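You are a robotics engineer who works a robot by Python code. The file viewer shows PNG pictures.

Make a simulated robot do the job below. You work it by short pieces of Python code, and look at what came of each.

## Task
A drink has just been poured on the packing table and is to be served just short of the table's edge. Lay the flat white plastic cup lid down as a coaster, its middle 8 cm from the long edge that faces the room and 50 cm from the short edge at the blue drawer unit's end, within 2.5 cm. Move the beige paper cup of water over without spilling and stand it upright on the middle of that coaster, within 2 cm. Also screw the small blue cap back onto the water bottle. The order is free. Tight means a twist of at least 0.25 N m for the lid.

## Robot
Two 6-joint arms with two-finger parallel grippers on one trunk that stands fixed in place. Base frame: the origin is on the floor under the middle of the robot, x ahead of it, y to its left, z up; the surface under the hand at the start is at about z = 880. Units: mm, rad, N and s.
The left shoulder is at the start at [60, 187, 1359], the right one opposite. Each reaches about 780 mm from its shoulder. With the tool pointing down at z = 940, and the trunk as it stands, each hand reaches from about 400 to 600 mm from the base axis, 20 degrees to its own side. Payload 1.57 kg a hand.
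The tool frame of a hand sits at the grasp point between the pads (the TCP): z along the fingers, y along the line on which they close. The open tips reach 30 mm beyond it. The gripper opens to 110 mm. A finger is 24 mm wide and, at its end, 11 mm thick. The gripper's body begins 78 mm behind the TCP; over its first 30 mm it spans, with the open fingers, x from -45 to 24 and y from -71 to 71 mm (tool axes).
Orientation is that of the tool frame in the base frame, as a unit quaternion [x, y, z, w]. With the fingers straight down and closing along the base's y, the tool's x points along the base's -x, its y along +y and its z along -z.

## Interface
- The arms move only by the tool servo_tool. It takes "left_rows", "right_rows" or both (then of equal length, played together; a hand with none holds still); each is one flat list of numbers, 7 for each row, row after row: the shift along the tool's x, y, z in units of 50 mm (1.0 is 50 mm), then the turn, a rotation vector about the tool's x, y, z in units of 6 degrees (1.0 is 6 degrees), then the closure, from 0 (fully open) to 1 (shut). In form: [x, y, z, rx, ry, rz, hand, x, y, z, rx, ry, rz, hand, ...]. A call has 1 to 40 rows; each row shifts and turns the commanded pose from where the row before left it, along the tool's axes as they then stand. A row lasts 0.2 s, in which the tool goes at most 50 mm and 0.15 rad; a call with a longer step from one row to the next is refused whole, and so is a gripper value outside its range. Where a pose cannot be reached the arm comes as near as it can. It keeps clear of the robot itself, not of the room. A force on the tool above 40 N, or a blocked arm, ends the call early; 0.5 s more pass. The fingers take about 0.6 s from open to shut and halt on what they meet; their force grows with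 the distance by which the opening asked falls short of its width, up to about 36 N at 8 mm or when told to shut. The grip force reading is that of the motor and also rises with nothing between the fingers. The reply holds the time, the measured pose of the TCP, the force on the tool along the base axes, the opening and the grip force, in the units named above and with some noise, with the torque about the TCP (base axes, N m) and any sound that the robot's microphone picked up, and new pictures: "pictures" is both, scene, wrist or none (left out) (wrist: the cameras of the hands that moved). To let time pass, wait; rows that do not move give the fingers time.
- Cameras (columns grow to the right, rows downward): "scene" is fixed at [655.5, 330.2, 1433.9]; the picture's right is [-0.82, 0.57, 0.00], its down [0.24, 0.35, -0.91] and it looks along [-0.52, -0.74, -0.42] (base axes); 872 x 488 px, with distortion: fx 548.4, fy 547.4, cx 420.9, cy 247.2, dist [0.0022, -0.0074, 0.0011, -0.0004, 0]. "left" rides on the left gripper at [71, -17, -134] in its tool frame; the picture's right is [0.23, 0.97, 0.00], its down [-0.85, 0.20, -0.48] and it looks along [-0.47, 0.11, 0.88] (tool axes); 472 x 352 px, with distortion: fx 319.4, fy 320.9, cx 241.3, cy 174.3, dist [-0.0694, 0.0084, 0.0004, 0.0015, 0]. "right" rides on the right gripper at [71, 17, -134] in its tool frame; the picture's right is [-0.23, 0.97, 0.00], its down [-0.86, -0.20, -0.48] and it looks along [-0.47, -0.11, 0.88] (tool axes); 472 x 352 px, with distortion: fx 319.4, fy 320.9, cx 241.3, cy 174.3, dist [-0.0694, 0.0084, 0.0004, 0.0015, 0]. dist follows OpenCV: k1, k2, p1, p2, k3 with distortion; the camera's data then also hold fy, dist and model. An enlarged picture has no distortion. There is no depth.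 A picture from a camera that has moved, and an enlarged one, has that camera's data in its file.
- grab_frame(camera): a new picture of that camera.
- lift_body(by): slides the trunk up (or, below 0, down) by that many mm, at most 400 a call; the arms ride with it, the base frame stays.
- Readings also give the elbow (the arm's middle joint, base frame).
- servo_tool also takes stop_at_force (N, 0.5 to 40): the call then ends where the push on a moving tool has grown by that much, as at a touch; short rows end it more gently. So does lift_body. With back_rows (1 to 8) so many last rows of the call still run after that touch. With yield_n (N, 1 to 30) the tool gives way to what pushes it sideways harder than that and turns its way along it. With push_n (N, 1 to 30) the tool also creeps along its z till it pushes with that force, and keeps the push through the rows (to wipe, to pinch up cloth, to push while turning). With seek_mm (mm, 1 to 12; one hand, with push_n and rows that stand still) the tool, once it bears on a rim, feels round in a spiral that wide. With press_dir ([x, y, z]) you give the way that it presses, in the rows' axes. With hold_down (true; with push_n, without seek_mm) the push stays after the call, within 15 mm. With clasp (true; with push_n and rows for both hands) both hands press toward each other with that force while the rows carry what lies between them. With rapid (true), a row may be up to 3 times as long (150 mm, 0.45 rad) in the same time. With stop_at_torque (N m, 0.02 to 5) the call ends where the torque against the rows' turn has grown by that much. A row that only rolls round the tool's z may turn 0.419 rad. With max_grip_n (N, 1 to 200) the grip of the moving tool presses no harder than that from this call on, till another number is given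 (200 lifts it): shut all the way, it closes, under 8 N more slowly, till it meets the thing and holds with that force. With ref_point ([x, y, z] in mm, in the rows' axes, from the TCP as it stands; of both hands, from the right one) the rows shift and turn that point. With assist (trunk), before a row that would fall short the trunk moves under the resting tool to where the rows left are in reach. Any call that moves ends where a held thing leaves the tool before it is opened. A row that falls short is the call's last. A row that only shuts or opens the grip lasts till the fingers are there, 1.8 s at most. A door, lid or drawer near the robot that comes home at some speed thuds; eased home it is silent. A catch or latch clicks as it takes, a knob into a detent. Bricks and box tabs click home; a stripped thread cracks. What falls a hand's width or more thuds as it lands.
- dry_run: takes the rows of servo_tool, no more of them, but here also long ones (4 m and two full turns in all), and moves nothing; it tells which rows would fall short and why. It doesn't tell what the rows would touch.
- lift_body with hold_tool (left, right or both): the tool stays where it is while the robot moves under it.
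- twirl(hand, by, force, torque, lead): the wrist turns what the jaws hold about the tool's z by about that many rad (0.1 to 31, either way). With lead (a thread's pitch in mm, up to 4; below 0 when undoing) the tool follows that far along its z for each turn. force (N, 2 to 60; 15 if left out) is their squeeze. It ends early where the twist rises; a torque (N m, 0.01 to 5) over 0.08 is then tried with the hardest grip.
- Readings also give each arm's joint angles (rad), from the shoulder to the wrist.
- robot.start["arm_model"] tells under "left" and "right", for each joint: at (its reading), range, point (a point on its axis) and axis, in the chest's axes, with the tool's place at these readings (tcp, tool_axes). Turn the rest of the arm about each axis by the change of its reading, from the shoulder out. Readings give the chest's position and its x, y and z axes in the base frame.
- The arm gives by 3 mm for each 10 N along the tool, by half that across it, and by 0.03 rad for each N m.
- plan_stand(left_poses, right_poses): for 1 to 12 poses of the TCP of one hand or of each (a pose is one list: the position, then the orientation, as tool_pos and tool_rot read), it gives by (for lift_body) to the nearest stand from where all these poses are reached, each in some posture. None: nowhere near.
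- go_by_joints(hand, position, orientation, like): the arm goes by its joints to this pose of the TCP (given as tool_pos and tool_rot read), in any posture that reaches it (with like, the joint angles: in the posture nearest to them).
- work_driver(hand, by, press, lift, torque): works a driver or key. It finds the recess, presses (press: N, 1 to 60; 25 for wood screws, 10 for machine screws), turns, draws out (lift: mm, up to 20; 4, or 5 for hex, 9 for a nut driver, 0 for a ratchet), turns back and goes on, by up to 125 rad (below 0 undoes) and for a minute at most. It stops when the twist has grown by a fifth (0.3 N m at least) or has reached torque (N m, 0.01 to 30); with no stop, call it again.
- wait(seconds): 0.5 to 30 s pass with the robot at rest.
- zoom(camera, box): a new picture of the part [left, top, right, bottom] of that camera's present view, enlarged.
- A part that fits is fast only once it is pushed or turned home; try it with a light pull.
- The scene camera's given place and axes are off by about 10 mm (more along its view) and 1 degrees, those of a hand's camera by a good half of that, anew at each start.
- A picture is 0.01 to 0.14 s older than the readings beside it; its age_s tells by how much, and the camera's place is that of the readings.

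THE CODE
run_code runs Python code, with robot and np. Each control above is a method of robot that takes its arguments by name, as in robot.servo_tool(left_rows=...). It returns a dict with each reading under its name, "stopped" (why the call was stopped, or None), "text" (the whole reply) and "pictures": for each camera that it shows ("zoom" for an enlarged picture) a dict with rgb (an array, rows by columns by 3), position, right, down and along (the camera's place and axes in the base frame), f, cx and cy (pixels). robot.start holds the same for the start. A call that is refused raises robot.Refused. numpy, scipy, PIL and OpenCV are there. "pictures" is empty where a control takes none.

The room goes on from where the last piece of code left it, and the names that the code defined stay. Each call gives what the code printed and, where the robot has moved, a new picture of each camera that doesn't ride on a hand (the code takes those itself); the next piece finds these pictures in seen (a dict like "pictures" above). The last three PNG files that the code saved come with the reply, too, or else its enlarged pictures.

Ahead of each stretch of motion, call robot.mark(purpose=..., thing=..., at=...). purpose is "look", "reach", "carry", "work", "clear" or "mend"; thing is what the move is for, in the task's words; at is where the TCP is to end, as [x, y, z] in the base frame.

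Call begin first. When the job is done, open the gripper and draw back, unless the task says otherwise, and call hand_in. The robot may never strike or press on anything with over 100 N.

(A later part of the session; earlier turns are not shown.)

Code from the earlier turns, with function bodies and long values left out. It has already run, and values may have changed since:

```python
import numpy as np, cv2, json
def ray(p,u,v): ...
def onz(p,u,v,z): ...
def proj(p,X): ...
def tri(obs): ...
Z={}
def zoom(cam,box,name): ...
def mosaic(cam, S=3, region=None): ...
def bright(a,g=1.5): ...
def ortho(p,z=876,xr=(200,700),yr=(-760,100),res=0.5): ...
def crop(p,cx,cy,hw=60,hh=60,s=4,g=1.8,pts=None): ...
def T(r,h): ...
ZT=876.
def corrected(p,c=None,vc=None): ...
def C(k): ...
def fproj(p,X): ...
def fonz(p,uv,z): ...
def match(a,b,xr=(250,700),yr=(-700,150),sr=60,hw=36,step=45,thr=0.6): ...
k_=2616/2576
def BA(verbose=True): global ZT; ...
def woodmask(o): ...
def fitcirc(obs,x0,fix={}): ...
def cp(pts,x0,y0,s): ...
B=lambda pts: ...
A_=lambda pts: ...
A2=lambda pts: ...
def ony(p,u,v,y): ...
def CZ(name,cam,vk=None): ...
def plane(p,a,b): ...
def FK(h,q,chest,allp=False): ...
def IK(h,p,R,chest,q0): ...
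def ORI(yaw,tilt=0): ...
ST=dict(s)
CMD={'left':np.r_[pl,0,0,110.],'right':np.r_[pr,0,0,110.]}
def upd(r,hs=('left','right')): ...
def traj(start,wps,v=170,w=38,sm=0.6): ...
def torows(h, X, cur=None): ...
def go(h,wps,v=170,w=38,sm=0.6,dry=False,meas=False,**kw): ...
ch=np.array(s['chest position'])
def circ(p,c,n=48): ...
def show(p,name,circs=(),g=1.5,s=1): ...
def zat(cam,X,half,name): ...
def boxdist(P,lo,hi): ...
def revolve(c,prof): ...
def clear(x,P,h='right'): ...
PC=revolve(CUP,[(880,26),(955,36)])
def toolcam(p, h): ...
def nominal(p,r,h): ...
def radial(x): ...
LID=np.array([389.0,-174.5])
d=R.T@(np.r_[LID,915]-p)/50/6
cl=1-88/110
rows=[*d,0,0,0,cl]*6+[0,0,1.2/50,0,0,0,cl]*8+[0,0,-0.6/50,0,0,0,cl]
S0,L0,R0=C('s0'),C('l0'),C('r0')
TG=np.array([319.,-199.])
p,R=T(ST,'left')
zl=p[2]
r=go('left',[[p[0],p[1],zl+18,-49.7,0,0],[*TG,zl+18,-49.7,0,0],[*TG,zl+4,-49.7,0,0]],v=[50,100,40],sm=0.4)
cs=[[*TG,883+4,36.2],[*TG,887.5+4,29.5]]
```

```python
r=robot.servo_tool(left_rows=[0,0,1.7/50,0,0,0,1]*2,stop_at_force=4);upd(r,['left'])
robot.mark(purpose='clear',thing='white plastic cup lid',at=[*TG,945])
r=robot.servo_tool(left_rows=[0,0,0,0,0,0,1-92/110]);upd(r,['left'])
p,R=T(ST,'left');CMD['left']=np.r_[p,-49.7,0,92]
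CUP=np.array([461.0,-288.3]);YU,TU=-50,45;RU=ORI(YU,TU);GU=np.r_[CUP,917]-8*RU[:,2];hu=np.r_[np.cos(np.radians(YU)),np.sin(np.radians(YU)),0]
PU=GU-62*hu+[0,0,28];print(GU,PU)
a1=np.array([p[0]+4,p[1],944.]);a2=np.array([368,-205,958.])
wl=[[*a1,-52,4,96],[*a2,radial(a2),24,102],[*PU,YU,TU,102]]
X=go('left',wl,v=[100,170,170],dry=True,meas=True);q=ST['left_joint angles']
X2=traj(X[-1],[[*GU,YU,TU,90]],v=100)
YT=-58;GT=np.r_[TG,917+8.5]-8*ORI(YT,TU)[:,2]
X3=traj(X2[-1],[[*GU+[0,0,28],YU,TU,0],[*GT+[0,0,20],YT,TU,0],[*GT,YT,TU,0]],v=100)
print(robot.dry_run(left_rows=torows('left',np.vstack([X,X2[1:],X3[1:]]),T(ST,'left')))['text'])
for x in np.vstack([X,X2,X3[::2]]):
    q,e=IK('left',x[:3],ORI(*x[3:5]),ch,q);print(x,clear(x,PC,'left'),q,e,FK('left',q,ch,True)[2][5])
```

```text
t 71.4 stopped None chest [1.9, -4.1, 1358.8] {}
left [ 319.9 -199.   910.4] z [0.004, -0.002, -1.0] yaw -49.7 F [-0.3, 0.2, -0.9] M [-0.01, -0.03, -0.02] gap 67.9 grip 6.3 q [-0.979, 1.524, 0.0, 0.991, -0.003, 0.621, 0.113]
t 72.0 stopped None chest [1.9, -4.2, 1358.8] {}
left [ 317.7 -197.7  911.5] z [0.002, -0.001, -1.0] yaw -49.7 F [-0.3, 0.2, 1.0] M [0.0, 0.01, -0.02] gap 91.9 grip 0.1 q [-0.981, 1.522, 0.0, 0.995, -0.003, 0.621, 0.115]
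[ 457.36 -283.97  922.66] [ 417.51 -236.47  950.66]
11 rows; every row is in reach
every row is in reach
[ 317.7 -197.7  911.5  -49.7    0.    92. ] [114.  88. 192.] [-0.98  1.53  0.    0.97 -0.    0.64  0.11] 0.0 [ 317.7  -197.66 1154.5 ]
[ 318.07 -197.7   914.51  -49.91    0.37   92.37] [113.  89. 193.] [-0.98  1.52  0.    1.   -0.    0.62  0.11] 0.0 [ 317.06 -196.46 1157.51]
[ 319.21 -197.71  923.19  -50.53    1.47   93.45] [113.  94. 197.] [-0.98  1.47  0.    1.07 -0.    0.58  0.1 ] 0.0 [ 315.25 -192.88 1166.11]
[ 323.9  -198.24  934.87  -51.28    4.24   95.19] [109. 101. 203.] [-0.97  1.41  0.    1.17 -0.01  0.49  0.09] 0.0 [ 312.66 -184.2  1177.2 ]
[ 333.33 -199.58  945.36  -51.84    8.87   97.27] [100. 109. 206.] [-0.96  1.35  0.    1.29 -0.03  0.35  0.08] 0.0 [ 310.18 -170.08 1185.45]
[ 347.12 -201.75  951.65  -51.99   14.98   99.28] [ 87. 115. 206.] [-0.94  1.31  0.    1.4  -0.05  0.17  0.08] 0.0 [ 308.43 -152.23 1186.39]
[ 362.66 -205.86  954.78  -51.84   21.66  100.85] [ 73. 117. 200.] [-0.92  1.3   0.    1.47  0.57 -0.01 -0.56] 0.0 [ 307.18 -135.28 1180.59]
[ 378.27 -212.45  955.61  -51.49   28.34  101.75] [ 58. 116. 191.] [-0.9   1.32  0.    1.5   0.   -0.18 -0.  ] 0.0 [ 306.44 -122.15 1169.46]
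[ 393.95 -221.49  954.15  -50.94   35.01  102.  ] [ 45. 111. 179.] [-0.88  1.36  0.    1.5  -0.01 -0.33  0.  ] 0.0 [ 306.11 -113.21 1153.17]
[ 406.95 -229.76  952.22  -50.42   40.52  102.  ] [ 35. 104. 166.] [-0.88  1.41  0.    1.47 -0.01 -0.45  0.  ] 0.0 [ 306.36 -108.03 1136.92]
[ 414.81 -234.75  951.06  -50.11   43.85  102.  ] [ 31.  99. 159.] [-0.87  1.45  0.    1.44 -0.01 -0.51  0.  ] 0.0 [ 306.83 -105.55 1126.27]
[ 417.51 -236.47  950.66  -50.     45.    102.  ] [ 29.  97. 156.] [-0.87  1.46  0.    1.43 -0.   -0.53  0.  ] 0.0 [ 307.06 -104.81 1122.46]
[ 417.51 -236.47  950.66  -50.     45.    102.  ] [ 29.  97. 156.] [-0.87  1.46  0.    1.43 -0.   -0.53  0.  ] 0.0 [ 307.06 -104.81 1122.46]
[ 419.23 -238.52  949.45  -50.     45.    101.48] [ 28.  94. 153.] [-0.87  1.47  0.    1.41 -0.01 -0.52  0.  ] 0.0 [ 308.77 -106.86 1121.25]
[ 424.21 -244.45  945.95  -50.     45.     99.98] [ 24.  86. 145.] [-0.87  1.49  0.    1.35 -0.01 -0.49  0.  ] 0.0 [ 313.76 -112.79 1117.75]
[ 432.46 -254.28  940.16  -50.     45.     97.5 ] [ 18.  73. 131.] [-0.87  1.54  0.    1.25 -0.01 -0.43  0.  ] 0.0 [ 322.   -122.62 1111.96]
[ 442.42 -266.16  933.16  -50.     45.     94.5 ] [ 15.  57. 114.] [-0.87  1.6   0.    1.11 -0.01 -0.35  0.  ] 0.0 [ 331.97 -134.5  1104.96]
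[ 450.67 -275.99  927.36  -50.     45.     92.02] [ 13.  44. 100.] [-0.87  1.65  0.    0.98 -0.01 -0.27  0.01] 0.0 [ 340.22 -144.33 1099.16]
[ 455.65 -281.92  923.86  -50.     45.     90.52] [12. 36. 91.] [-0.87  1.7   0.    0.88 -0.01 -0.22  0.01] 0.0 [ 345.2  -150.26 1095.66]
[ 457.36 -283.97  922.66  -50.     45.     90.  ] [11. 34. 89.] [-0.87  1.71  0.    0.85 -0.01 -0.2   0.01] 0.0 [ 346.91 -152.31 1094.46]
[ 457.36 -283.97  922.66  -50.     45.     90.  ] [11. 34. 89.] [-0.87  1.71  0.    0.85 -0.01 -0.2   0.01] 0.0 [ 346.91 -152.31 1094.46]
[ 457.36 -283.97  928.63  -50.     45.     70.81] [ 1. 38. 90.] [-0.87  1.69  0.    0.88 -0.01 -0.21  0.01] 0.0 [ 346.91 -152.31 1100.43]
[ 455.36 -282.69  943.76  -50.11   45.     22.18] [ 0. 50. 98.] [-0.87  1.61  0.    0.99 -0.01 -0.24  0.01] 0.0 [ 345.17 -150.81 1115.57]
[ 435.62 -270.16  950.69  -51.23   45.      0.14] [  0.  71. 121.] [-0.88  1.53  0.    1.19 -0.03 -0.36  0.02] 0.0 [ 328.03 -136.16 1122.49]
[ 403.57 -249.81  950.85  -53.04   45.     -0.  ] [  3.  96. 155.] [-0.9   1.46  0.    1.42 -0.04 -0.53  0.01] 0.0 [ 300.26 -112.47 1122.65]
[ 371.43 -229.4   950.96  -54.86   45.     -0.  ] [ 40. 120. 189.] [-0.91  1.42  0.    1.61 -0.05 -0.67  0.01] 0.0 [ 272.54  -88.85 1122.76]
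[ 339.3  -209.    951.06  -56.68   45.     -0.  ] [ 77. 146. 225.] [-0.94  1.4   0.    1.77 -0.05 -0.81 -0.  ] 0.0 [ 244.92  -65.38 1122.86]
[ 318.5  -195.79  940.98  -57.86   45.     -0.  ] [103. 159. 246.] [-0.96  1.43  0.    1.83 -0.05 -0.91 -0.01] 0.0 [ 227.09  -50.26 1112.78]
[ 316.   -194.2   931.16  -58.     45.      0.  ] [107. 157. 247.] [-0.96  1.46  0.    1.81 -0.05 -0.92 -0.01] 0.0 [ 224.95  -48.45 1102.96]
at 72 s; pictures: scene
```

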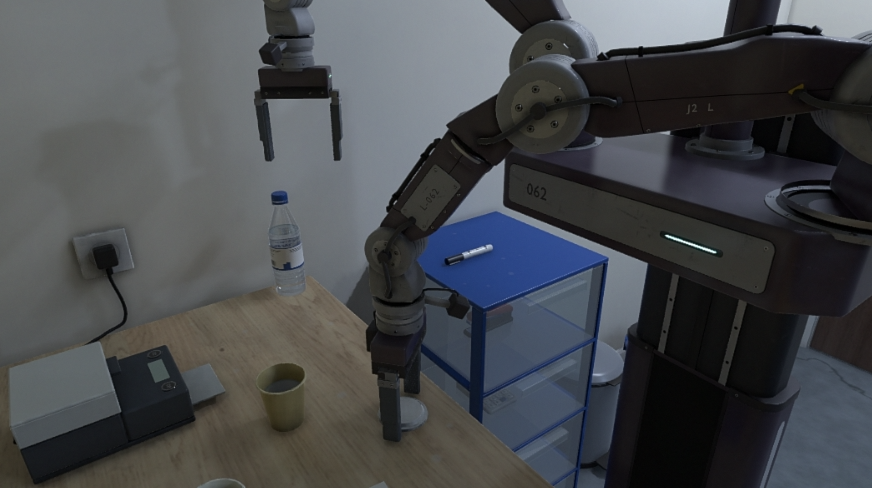

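```python
TU=42;RU=ORI(YU,TU);GU=np.r_[CUP,916.5]-8*RU[:,2];PU=GU-62*hu+[0,0,28]
wl=[[*a1,-52,4,96],[*a2,radial(a2),24,102],[*PU,YU,TU,102]]
go('left',wl,v=[100,170,170],dry=True,meas=True)
robot.mark(purpose='reach',thing='beige paper cup',at=GU.tolist())
r=go('left',wl,v=[100,170,170],meas=True);print(PU)
cs=[[*CUP,954,35.2],[*CUP,879.5,25],[*TG,883,36.2],[*TG,887.5,29.5]]
show(zat('scene',[390,-240,900],130,'c2s'),'c',cs,s=2)
show(zat('left',[*CUP,915],160,'c2'),'b',cs,s=2)
```

```text
10 rows; every row is in reach
t 74.4 stopped None chest [2.1, -3.9, 1358.8] {}
left [ 419.7 -237.8  950.6] z [0.43, -0.512, -0.744] yaw -50.2 F [-0.3, -0.4, -0.1] M [0.05, -0.02, 0.01] gap 100.9 grip 0.1 q [-0.869, 1.442, 0.0, 1.407, -0.007, -0.44, -0.002]
[ 417.71 -236.7   950.45]
at 74 s; pictures: scene, c.png, b.png
```

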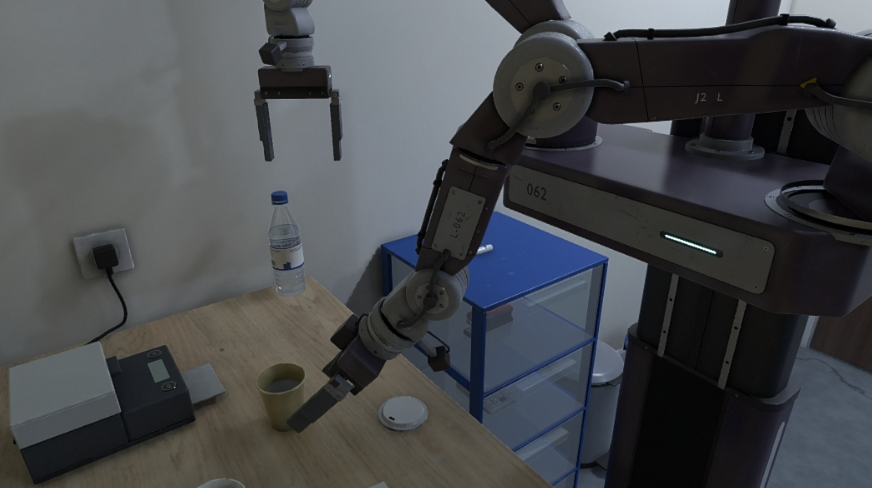

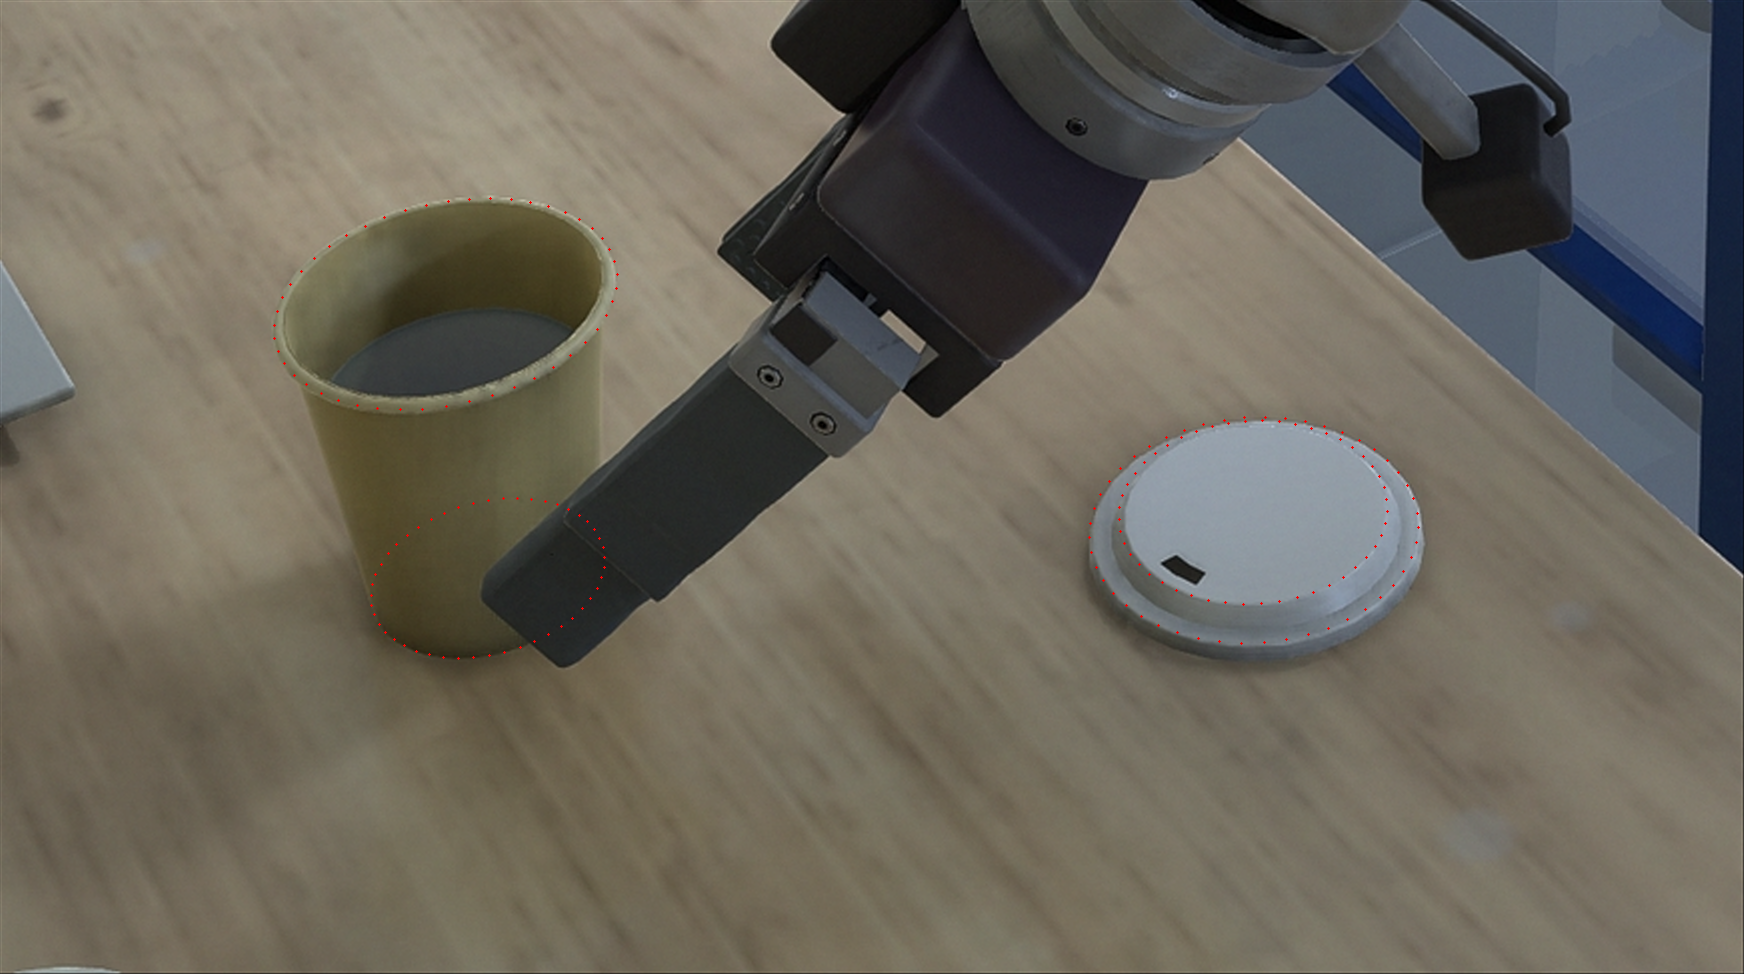

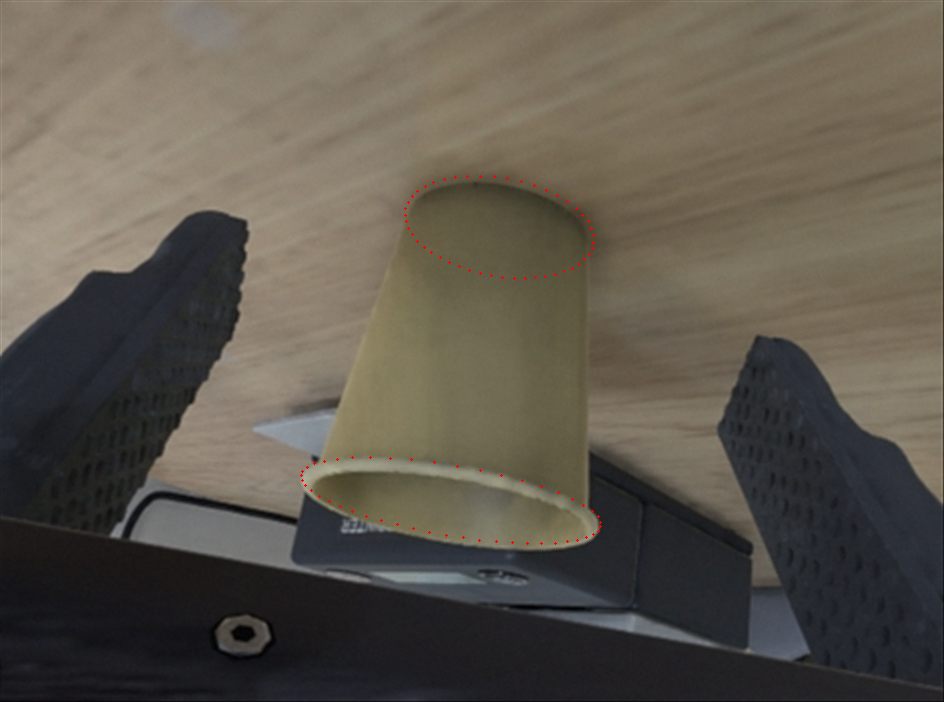

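```python
r=go('left',[[*GU,YU,TU,84]],v=90,meas=True);print(GU)
p,R=T(r,'left');print('cup in tool',R.T@(np.r_[CUP,916.5]-p))
show(zat('left',[*CUP,915],160,'c2'),'b',cs,s=2)
```

```text
t 76.5 stopped None chest [2.2, -4.1, 1358.8] {}
left [ 457.8 -285.5  920.9] z [0.426, -0.52, -0.74] yaw -50.3 F [-0.8, -0.3, 0.7] M [0.0, 0.01, 0.04] gap 82.8 grip 0.1 q [-0.866, 1.7, 0.0, 0.831, -0.087, -0.131, 0.084]
[ 457.56 -284.2   922.45]
cup in tool [-0.15  0.7   6.08]
at 77 s; pictures: scene, b.png
```

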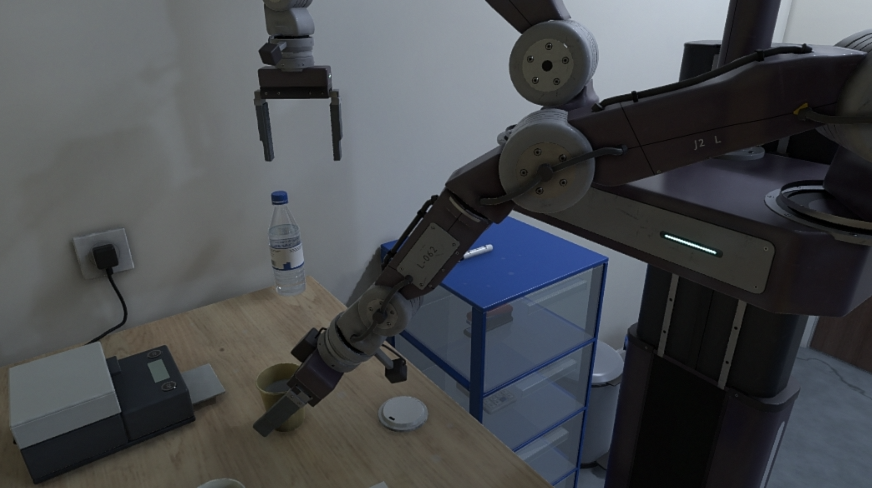

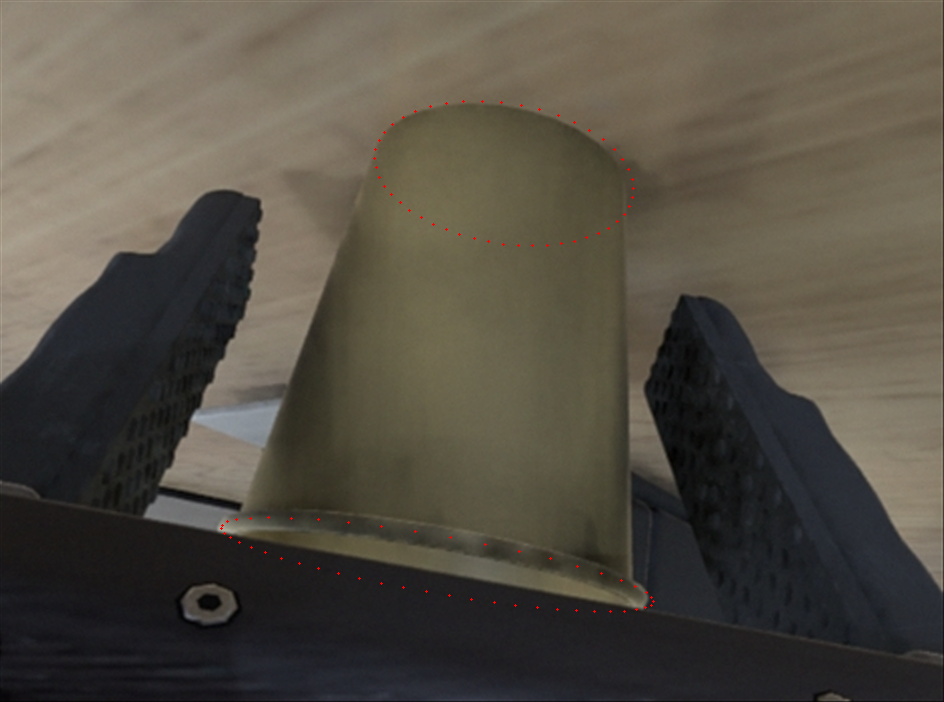

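```python
r=robot.servo_tool(left_rows=[0,0,0,0,0,0,1],max_grip_n=4);upd(r,['left'])
show(zat('left',[*CUP,915],160,'c2'),'b',cs,s=2)
show(zat('scene',[*CUP,920],80,'c2s'),'c',cs)
```

```text
t 78.8 stopped None chest [1.9, -4.1, 1358.8] {}
left [ 457.8 -285.7  920.9] z [0.431, -0.515, -0.741] yaw -50.0 F [-0.1, 0.0, 1.1] M [-0.01, 0.01, -0.01] gap 56.6 grip 4.0 q [-0.867, 1.702, 0.0, 0.827, -0.058, -0.127, 0.054]
at 79 s; pictures: scene, b.png, c.png
```

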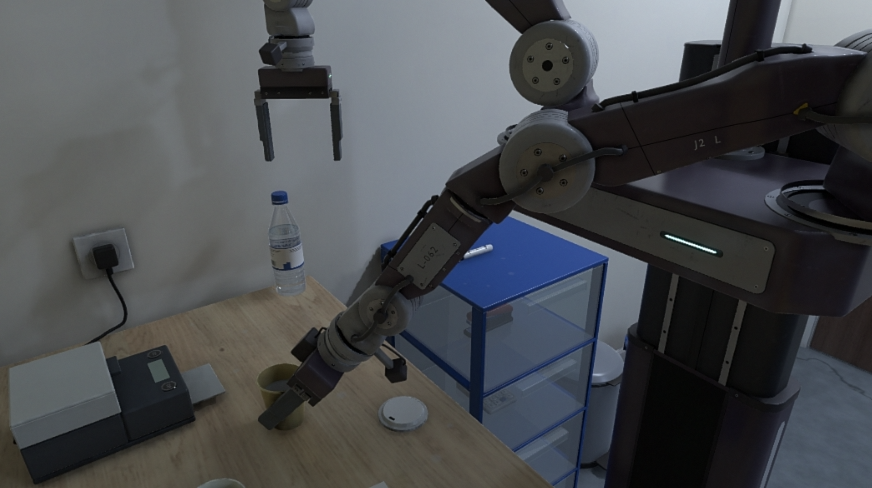

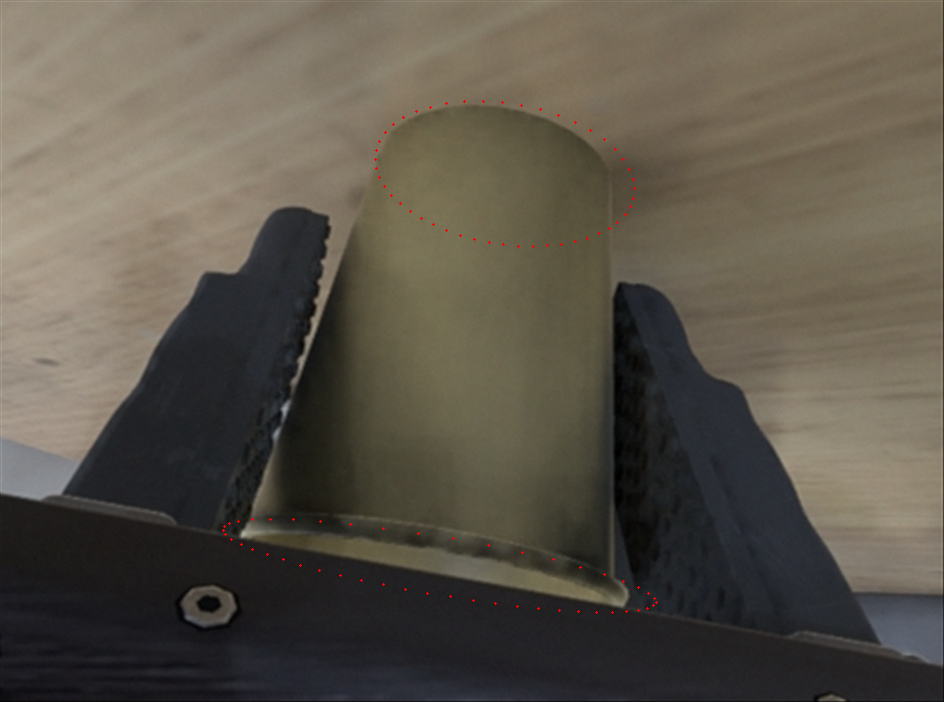

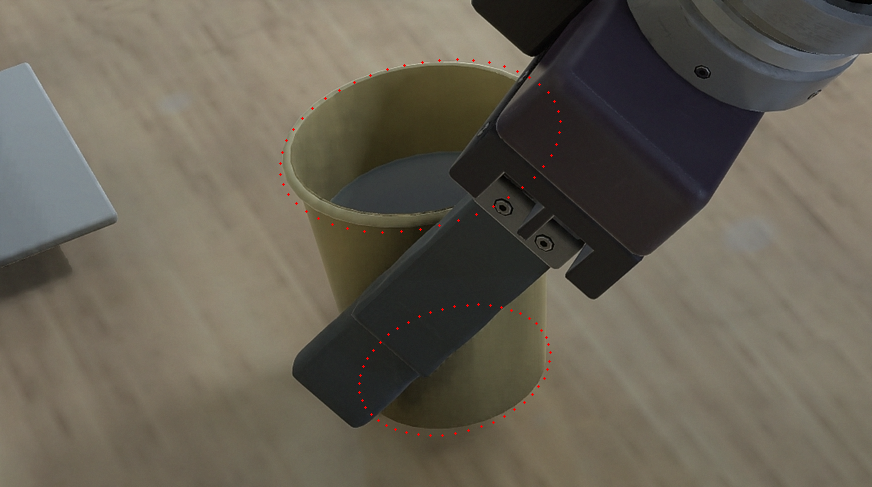

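```python
p0,R0_=T(ST,'left');CMD['left']=np.r_[p0,YU,TU,0]
off=ORI(YU,TU).T@(np.r_[CUP+[-0.6,-0.6],879.5]-p0)
YT=-58;LT=np.array([319.,-198.7]);GT=np.r_[LT,888]-ORI(YT,TU)@off;print(GT)
robot.mark(purpose='carry',thing='beige paper cup',at=GT.tolist())
r=go('left',[[*p0+[-3,2,25],YU,TU,0]],v=45,sm=0.4)
def cupcs(r):
    p,R=T(r,'left');b=p+R@off;return [[*b,25],[b[0],b[1],b[2]+74.5,35.2]]
cs=cupcs(r)
show(zat('left',[*CUP,940],160,'c2'),'b',cs,s=2)
show(zat('scene',[*CUP,940],80,'c2s'),'c',cs)
```

```text
[ 316.87 -195.17  929.4 ]
t 80.1 stopped None chest [2.3, -4.2, 1358.8] {}
left [ 452.  -282.4  946.2] z [0.426, -0.514, -0.744] yaw -50.1 F [0.3, 0.0, -2.3] M [0.0, -0.01, -0.02] gap 53.1 grip 4.5 q [-0.871, 1.576, 0.0, 1.007, -0.024, -0.176, 0.026]
at 80 s; pictures: scene, b.png, c.png
```

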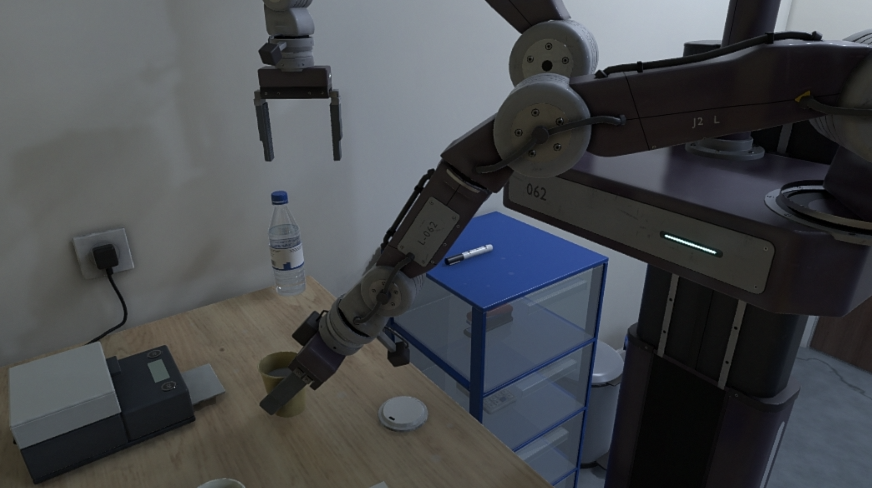

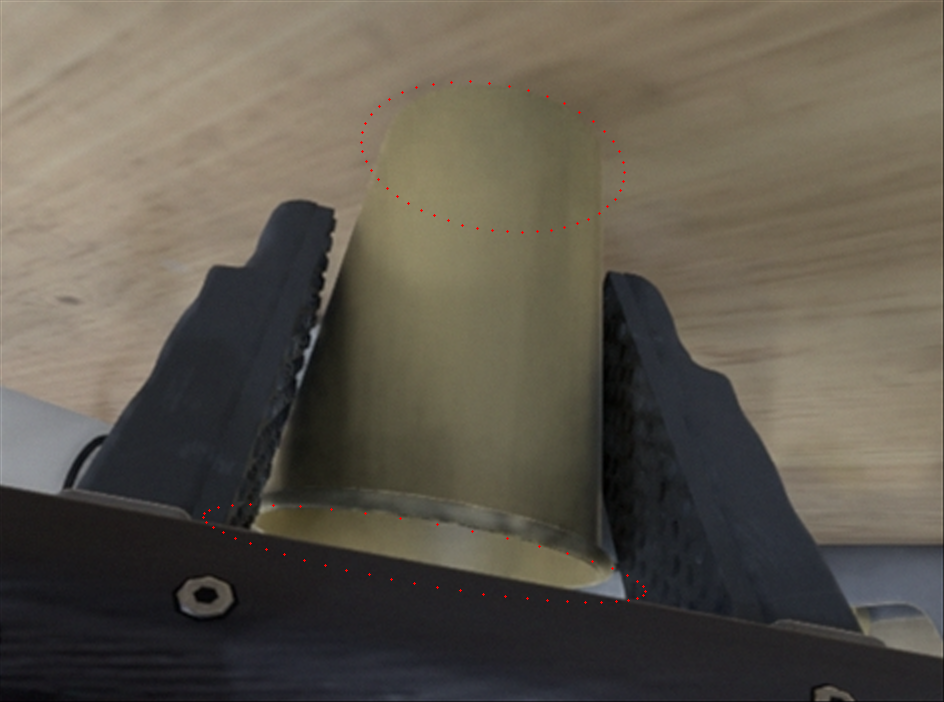

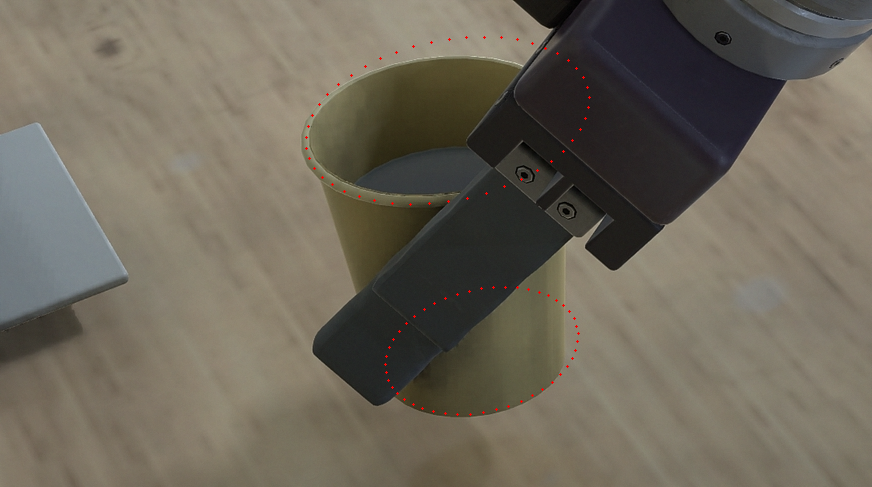

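```python
old=CZ('c2','left');new=zat('left',[*CUP,940],160,'c2b')
show(new,'b',cs,s=2)
def gapfrom(name,a,b):
    tc=toolcam(Z[name],'left');P=fonz(tc,np.array([a,b])/2,30.05);return P[1,1]-P[0,1]-1.4
print(gapfrom('c2',(334,208),(608,272)),old['cx'],new['cx'],old['f'],new['f'])
show(zat('scene',[*CUP,940],80,'c2s'),'c',cs)
```

```text
53.9307898058125 231.0 231.0 458.2 458.2
at 80 s; pictures: b.png, c.png
```

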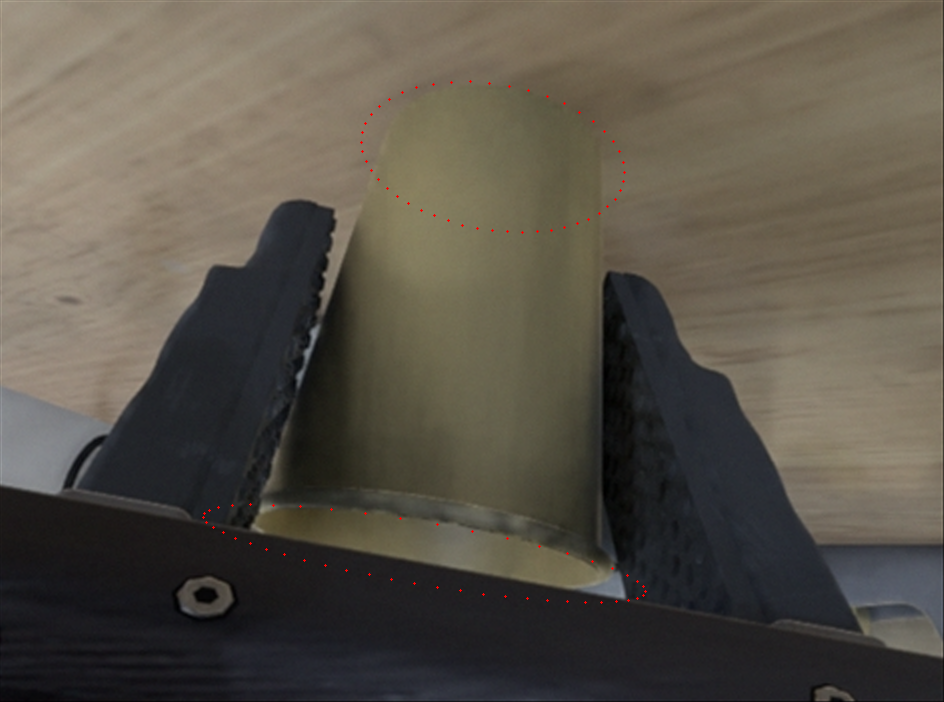

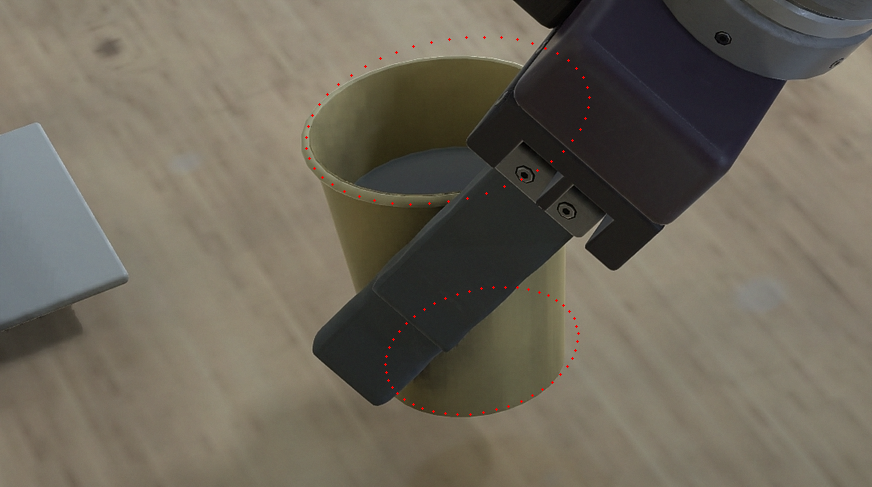

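```python
CMD['left'][5]=51
r=go('left',[[*(GT+[22,-14,21]),YT+1,TU,51],[*GT+[0,0,10],YT,TU,51]],v=[85,55],sm=0.8)
cs=cupcs(r)+[[*LT,887.5,29.5]]
show(zat('left',[*LT,925],160,'c2'),'b',cs,s=2)
show(zat('scene',[*LT,925],80,'c2s'),'c',cs,s=2)
```

```text
t 83.6 stopped None chest [1.5, -2.4, 1359.1] {}
left [ 315.  -192.   940.6] z [0.351, -0.569, -0.743] yaw -57.9 F [0.4, 0.0, -1.2] M [-0.01, -0.01, 0.01] gap 53.1 grip 3.7 q [-0.955, 1.4, 0.0, 1.85, -0.061, -0.843, 0.002]
at 84 s; pictures: scene, b.png, c.png
```

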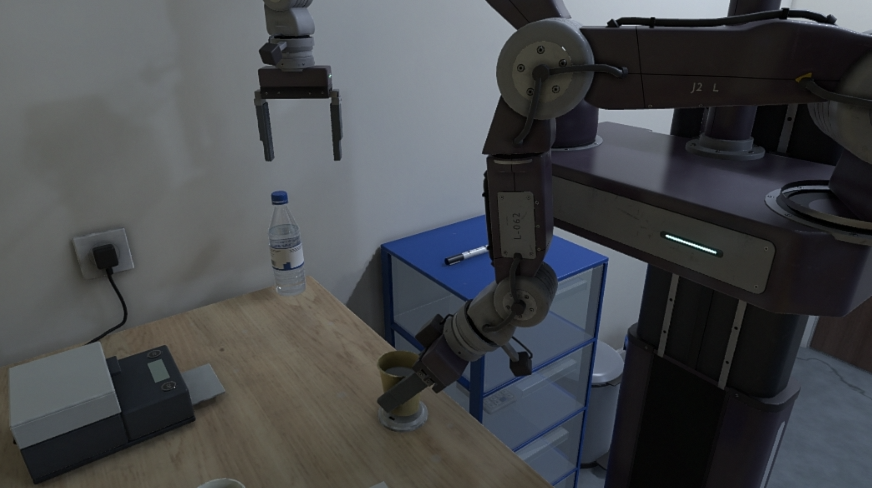

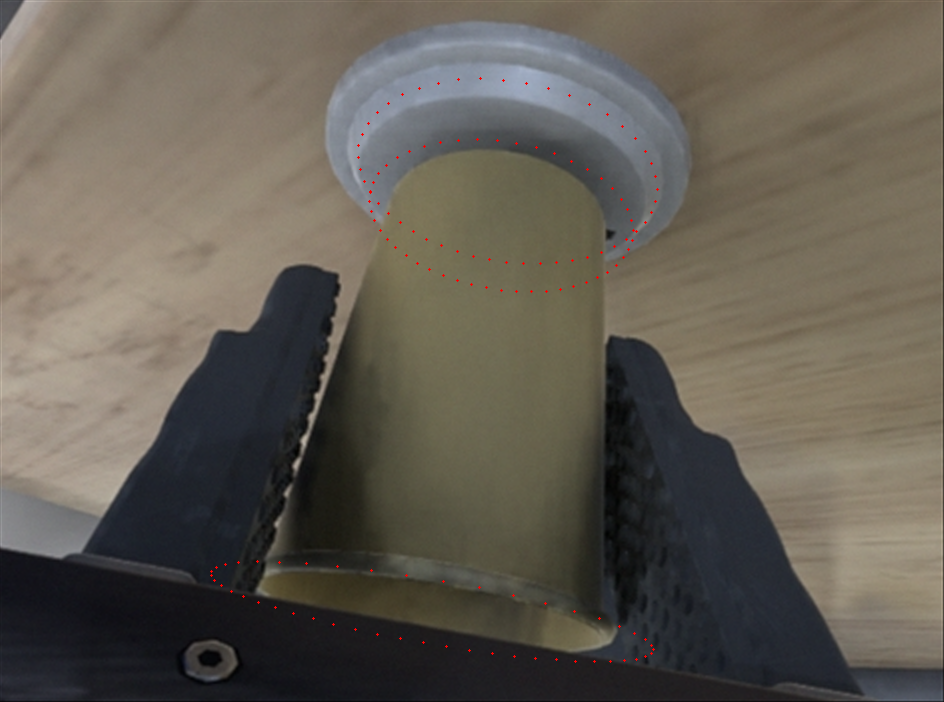

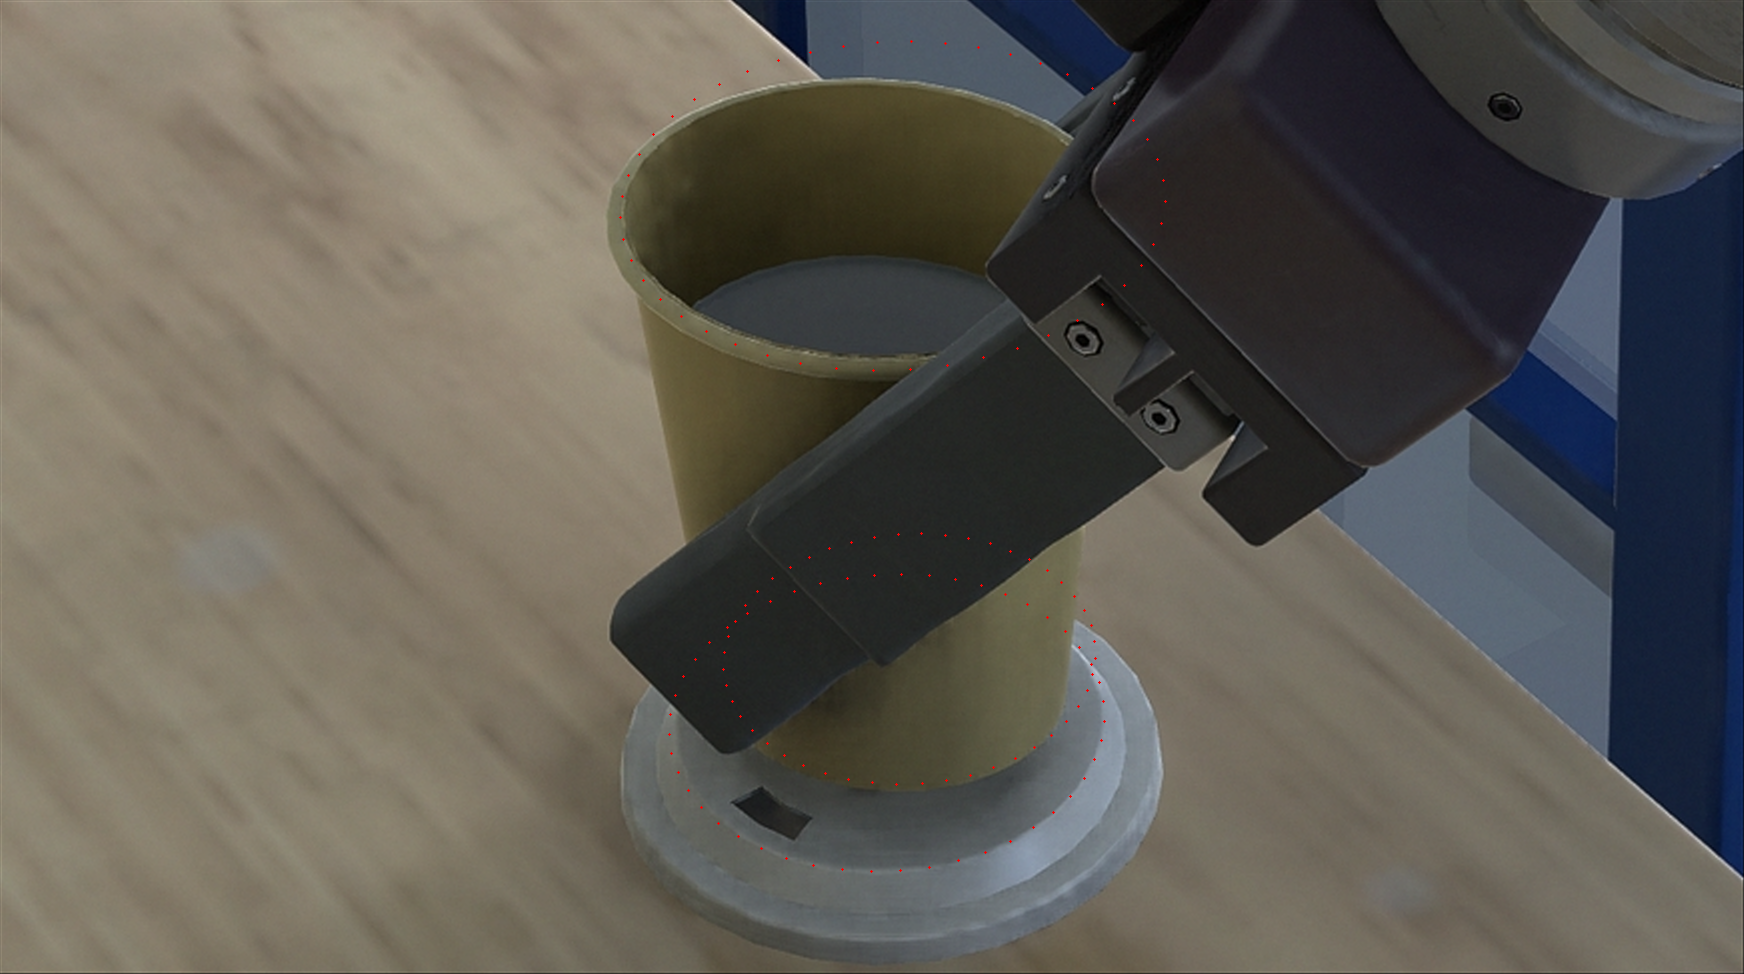

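```python
p,R=T(ST,'left')
d1=R.T@np.array([0.4,-0.5,-2.5])/50;d2=R.T@np.array([0,0,-1.0])/50;cl=1-51/110
r=robot.servo_tool(left_rows=[float(a) for a in [*d1,0,0,0,cl]*2+[*d2,0,0,0,cl]*7],stop_at_force=2);upd(r,['left'])
cs=[[*LT,887.5,29.5]]
show(zat('left',[*LT,925],160,'c2'),'b',(),s=2)
show(zat('scene',[*LT,925],80,'c2s'),'c',(),s=2)
```

```text
t 85.6 stopped stopped in row 8 (left hand): the force on the tool changed by as much as was asked; the commanded pose now lies on the row's line, as far along as the tool got chest [1.7, -2.5, 1359.0] {}
left [ 315.6 -194.1  932.8] z [0.351, -0.569, -0.743] yaw -57.9 F [0.0, 0.4, -0.6] M [-0.02, 0.04, -0.03] gap 53.1 grip 3.9 q [-0.956, 1.426, 0.0, 1.82, -0.059, -0.838, 0.003]
at 86 s; pictures: scene, b.png, c.png
```

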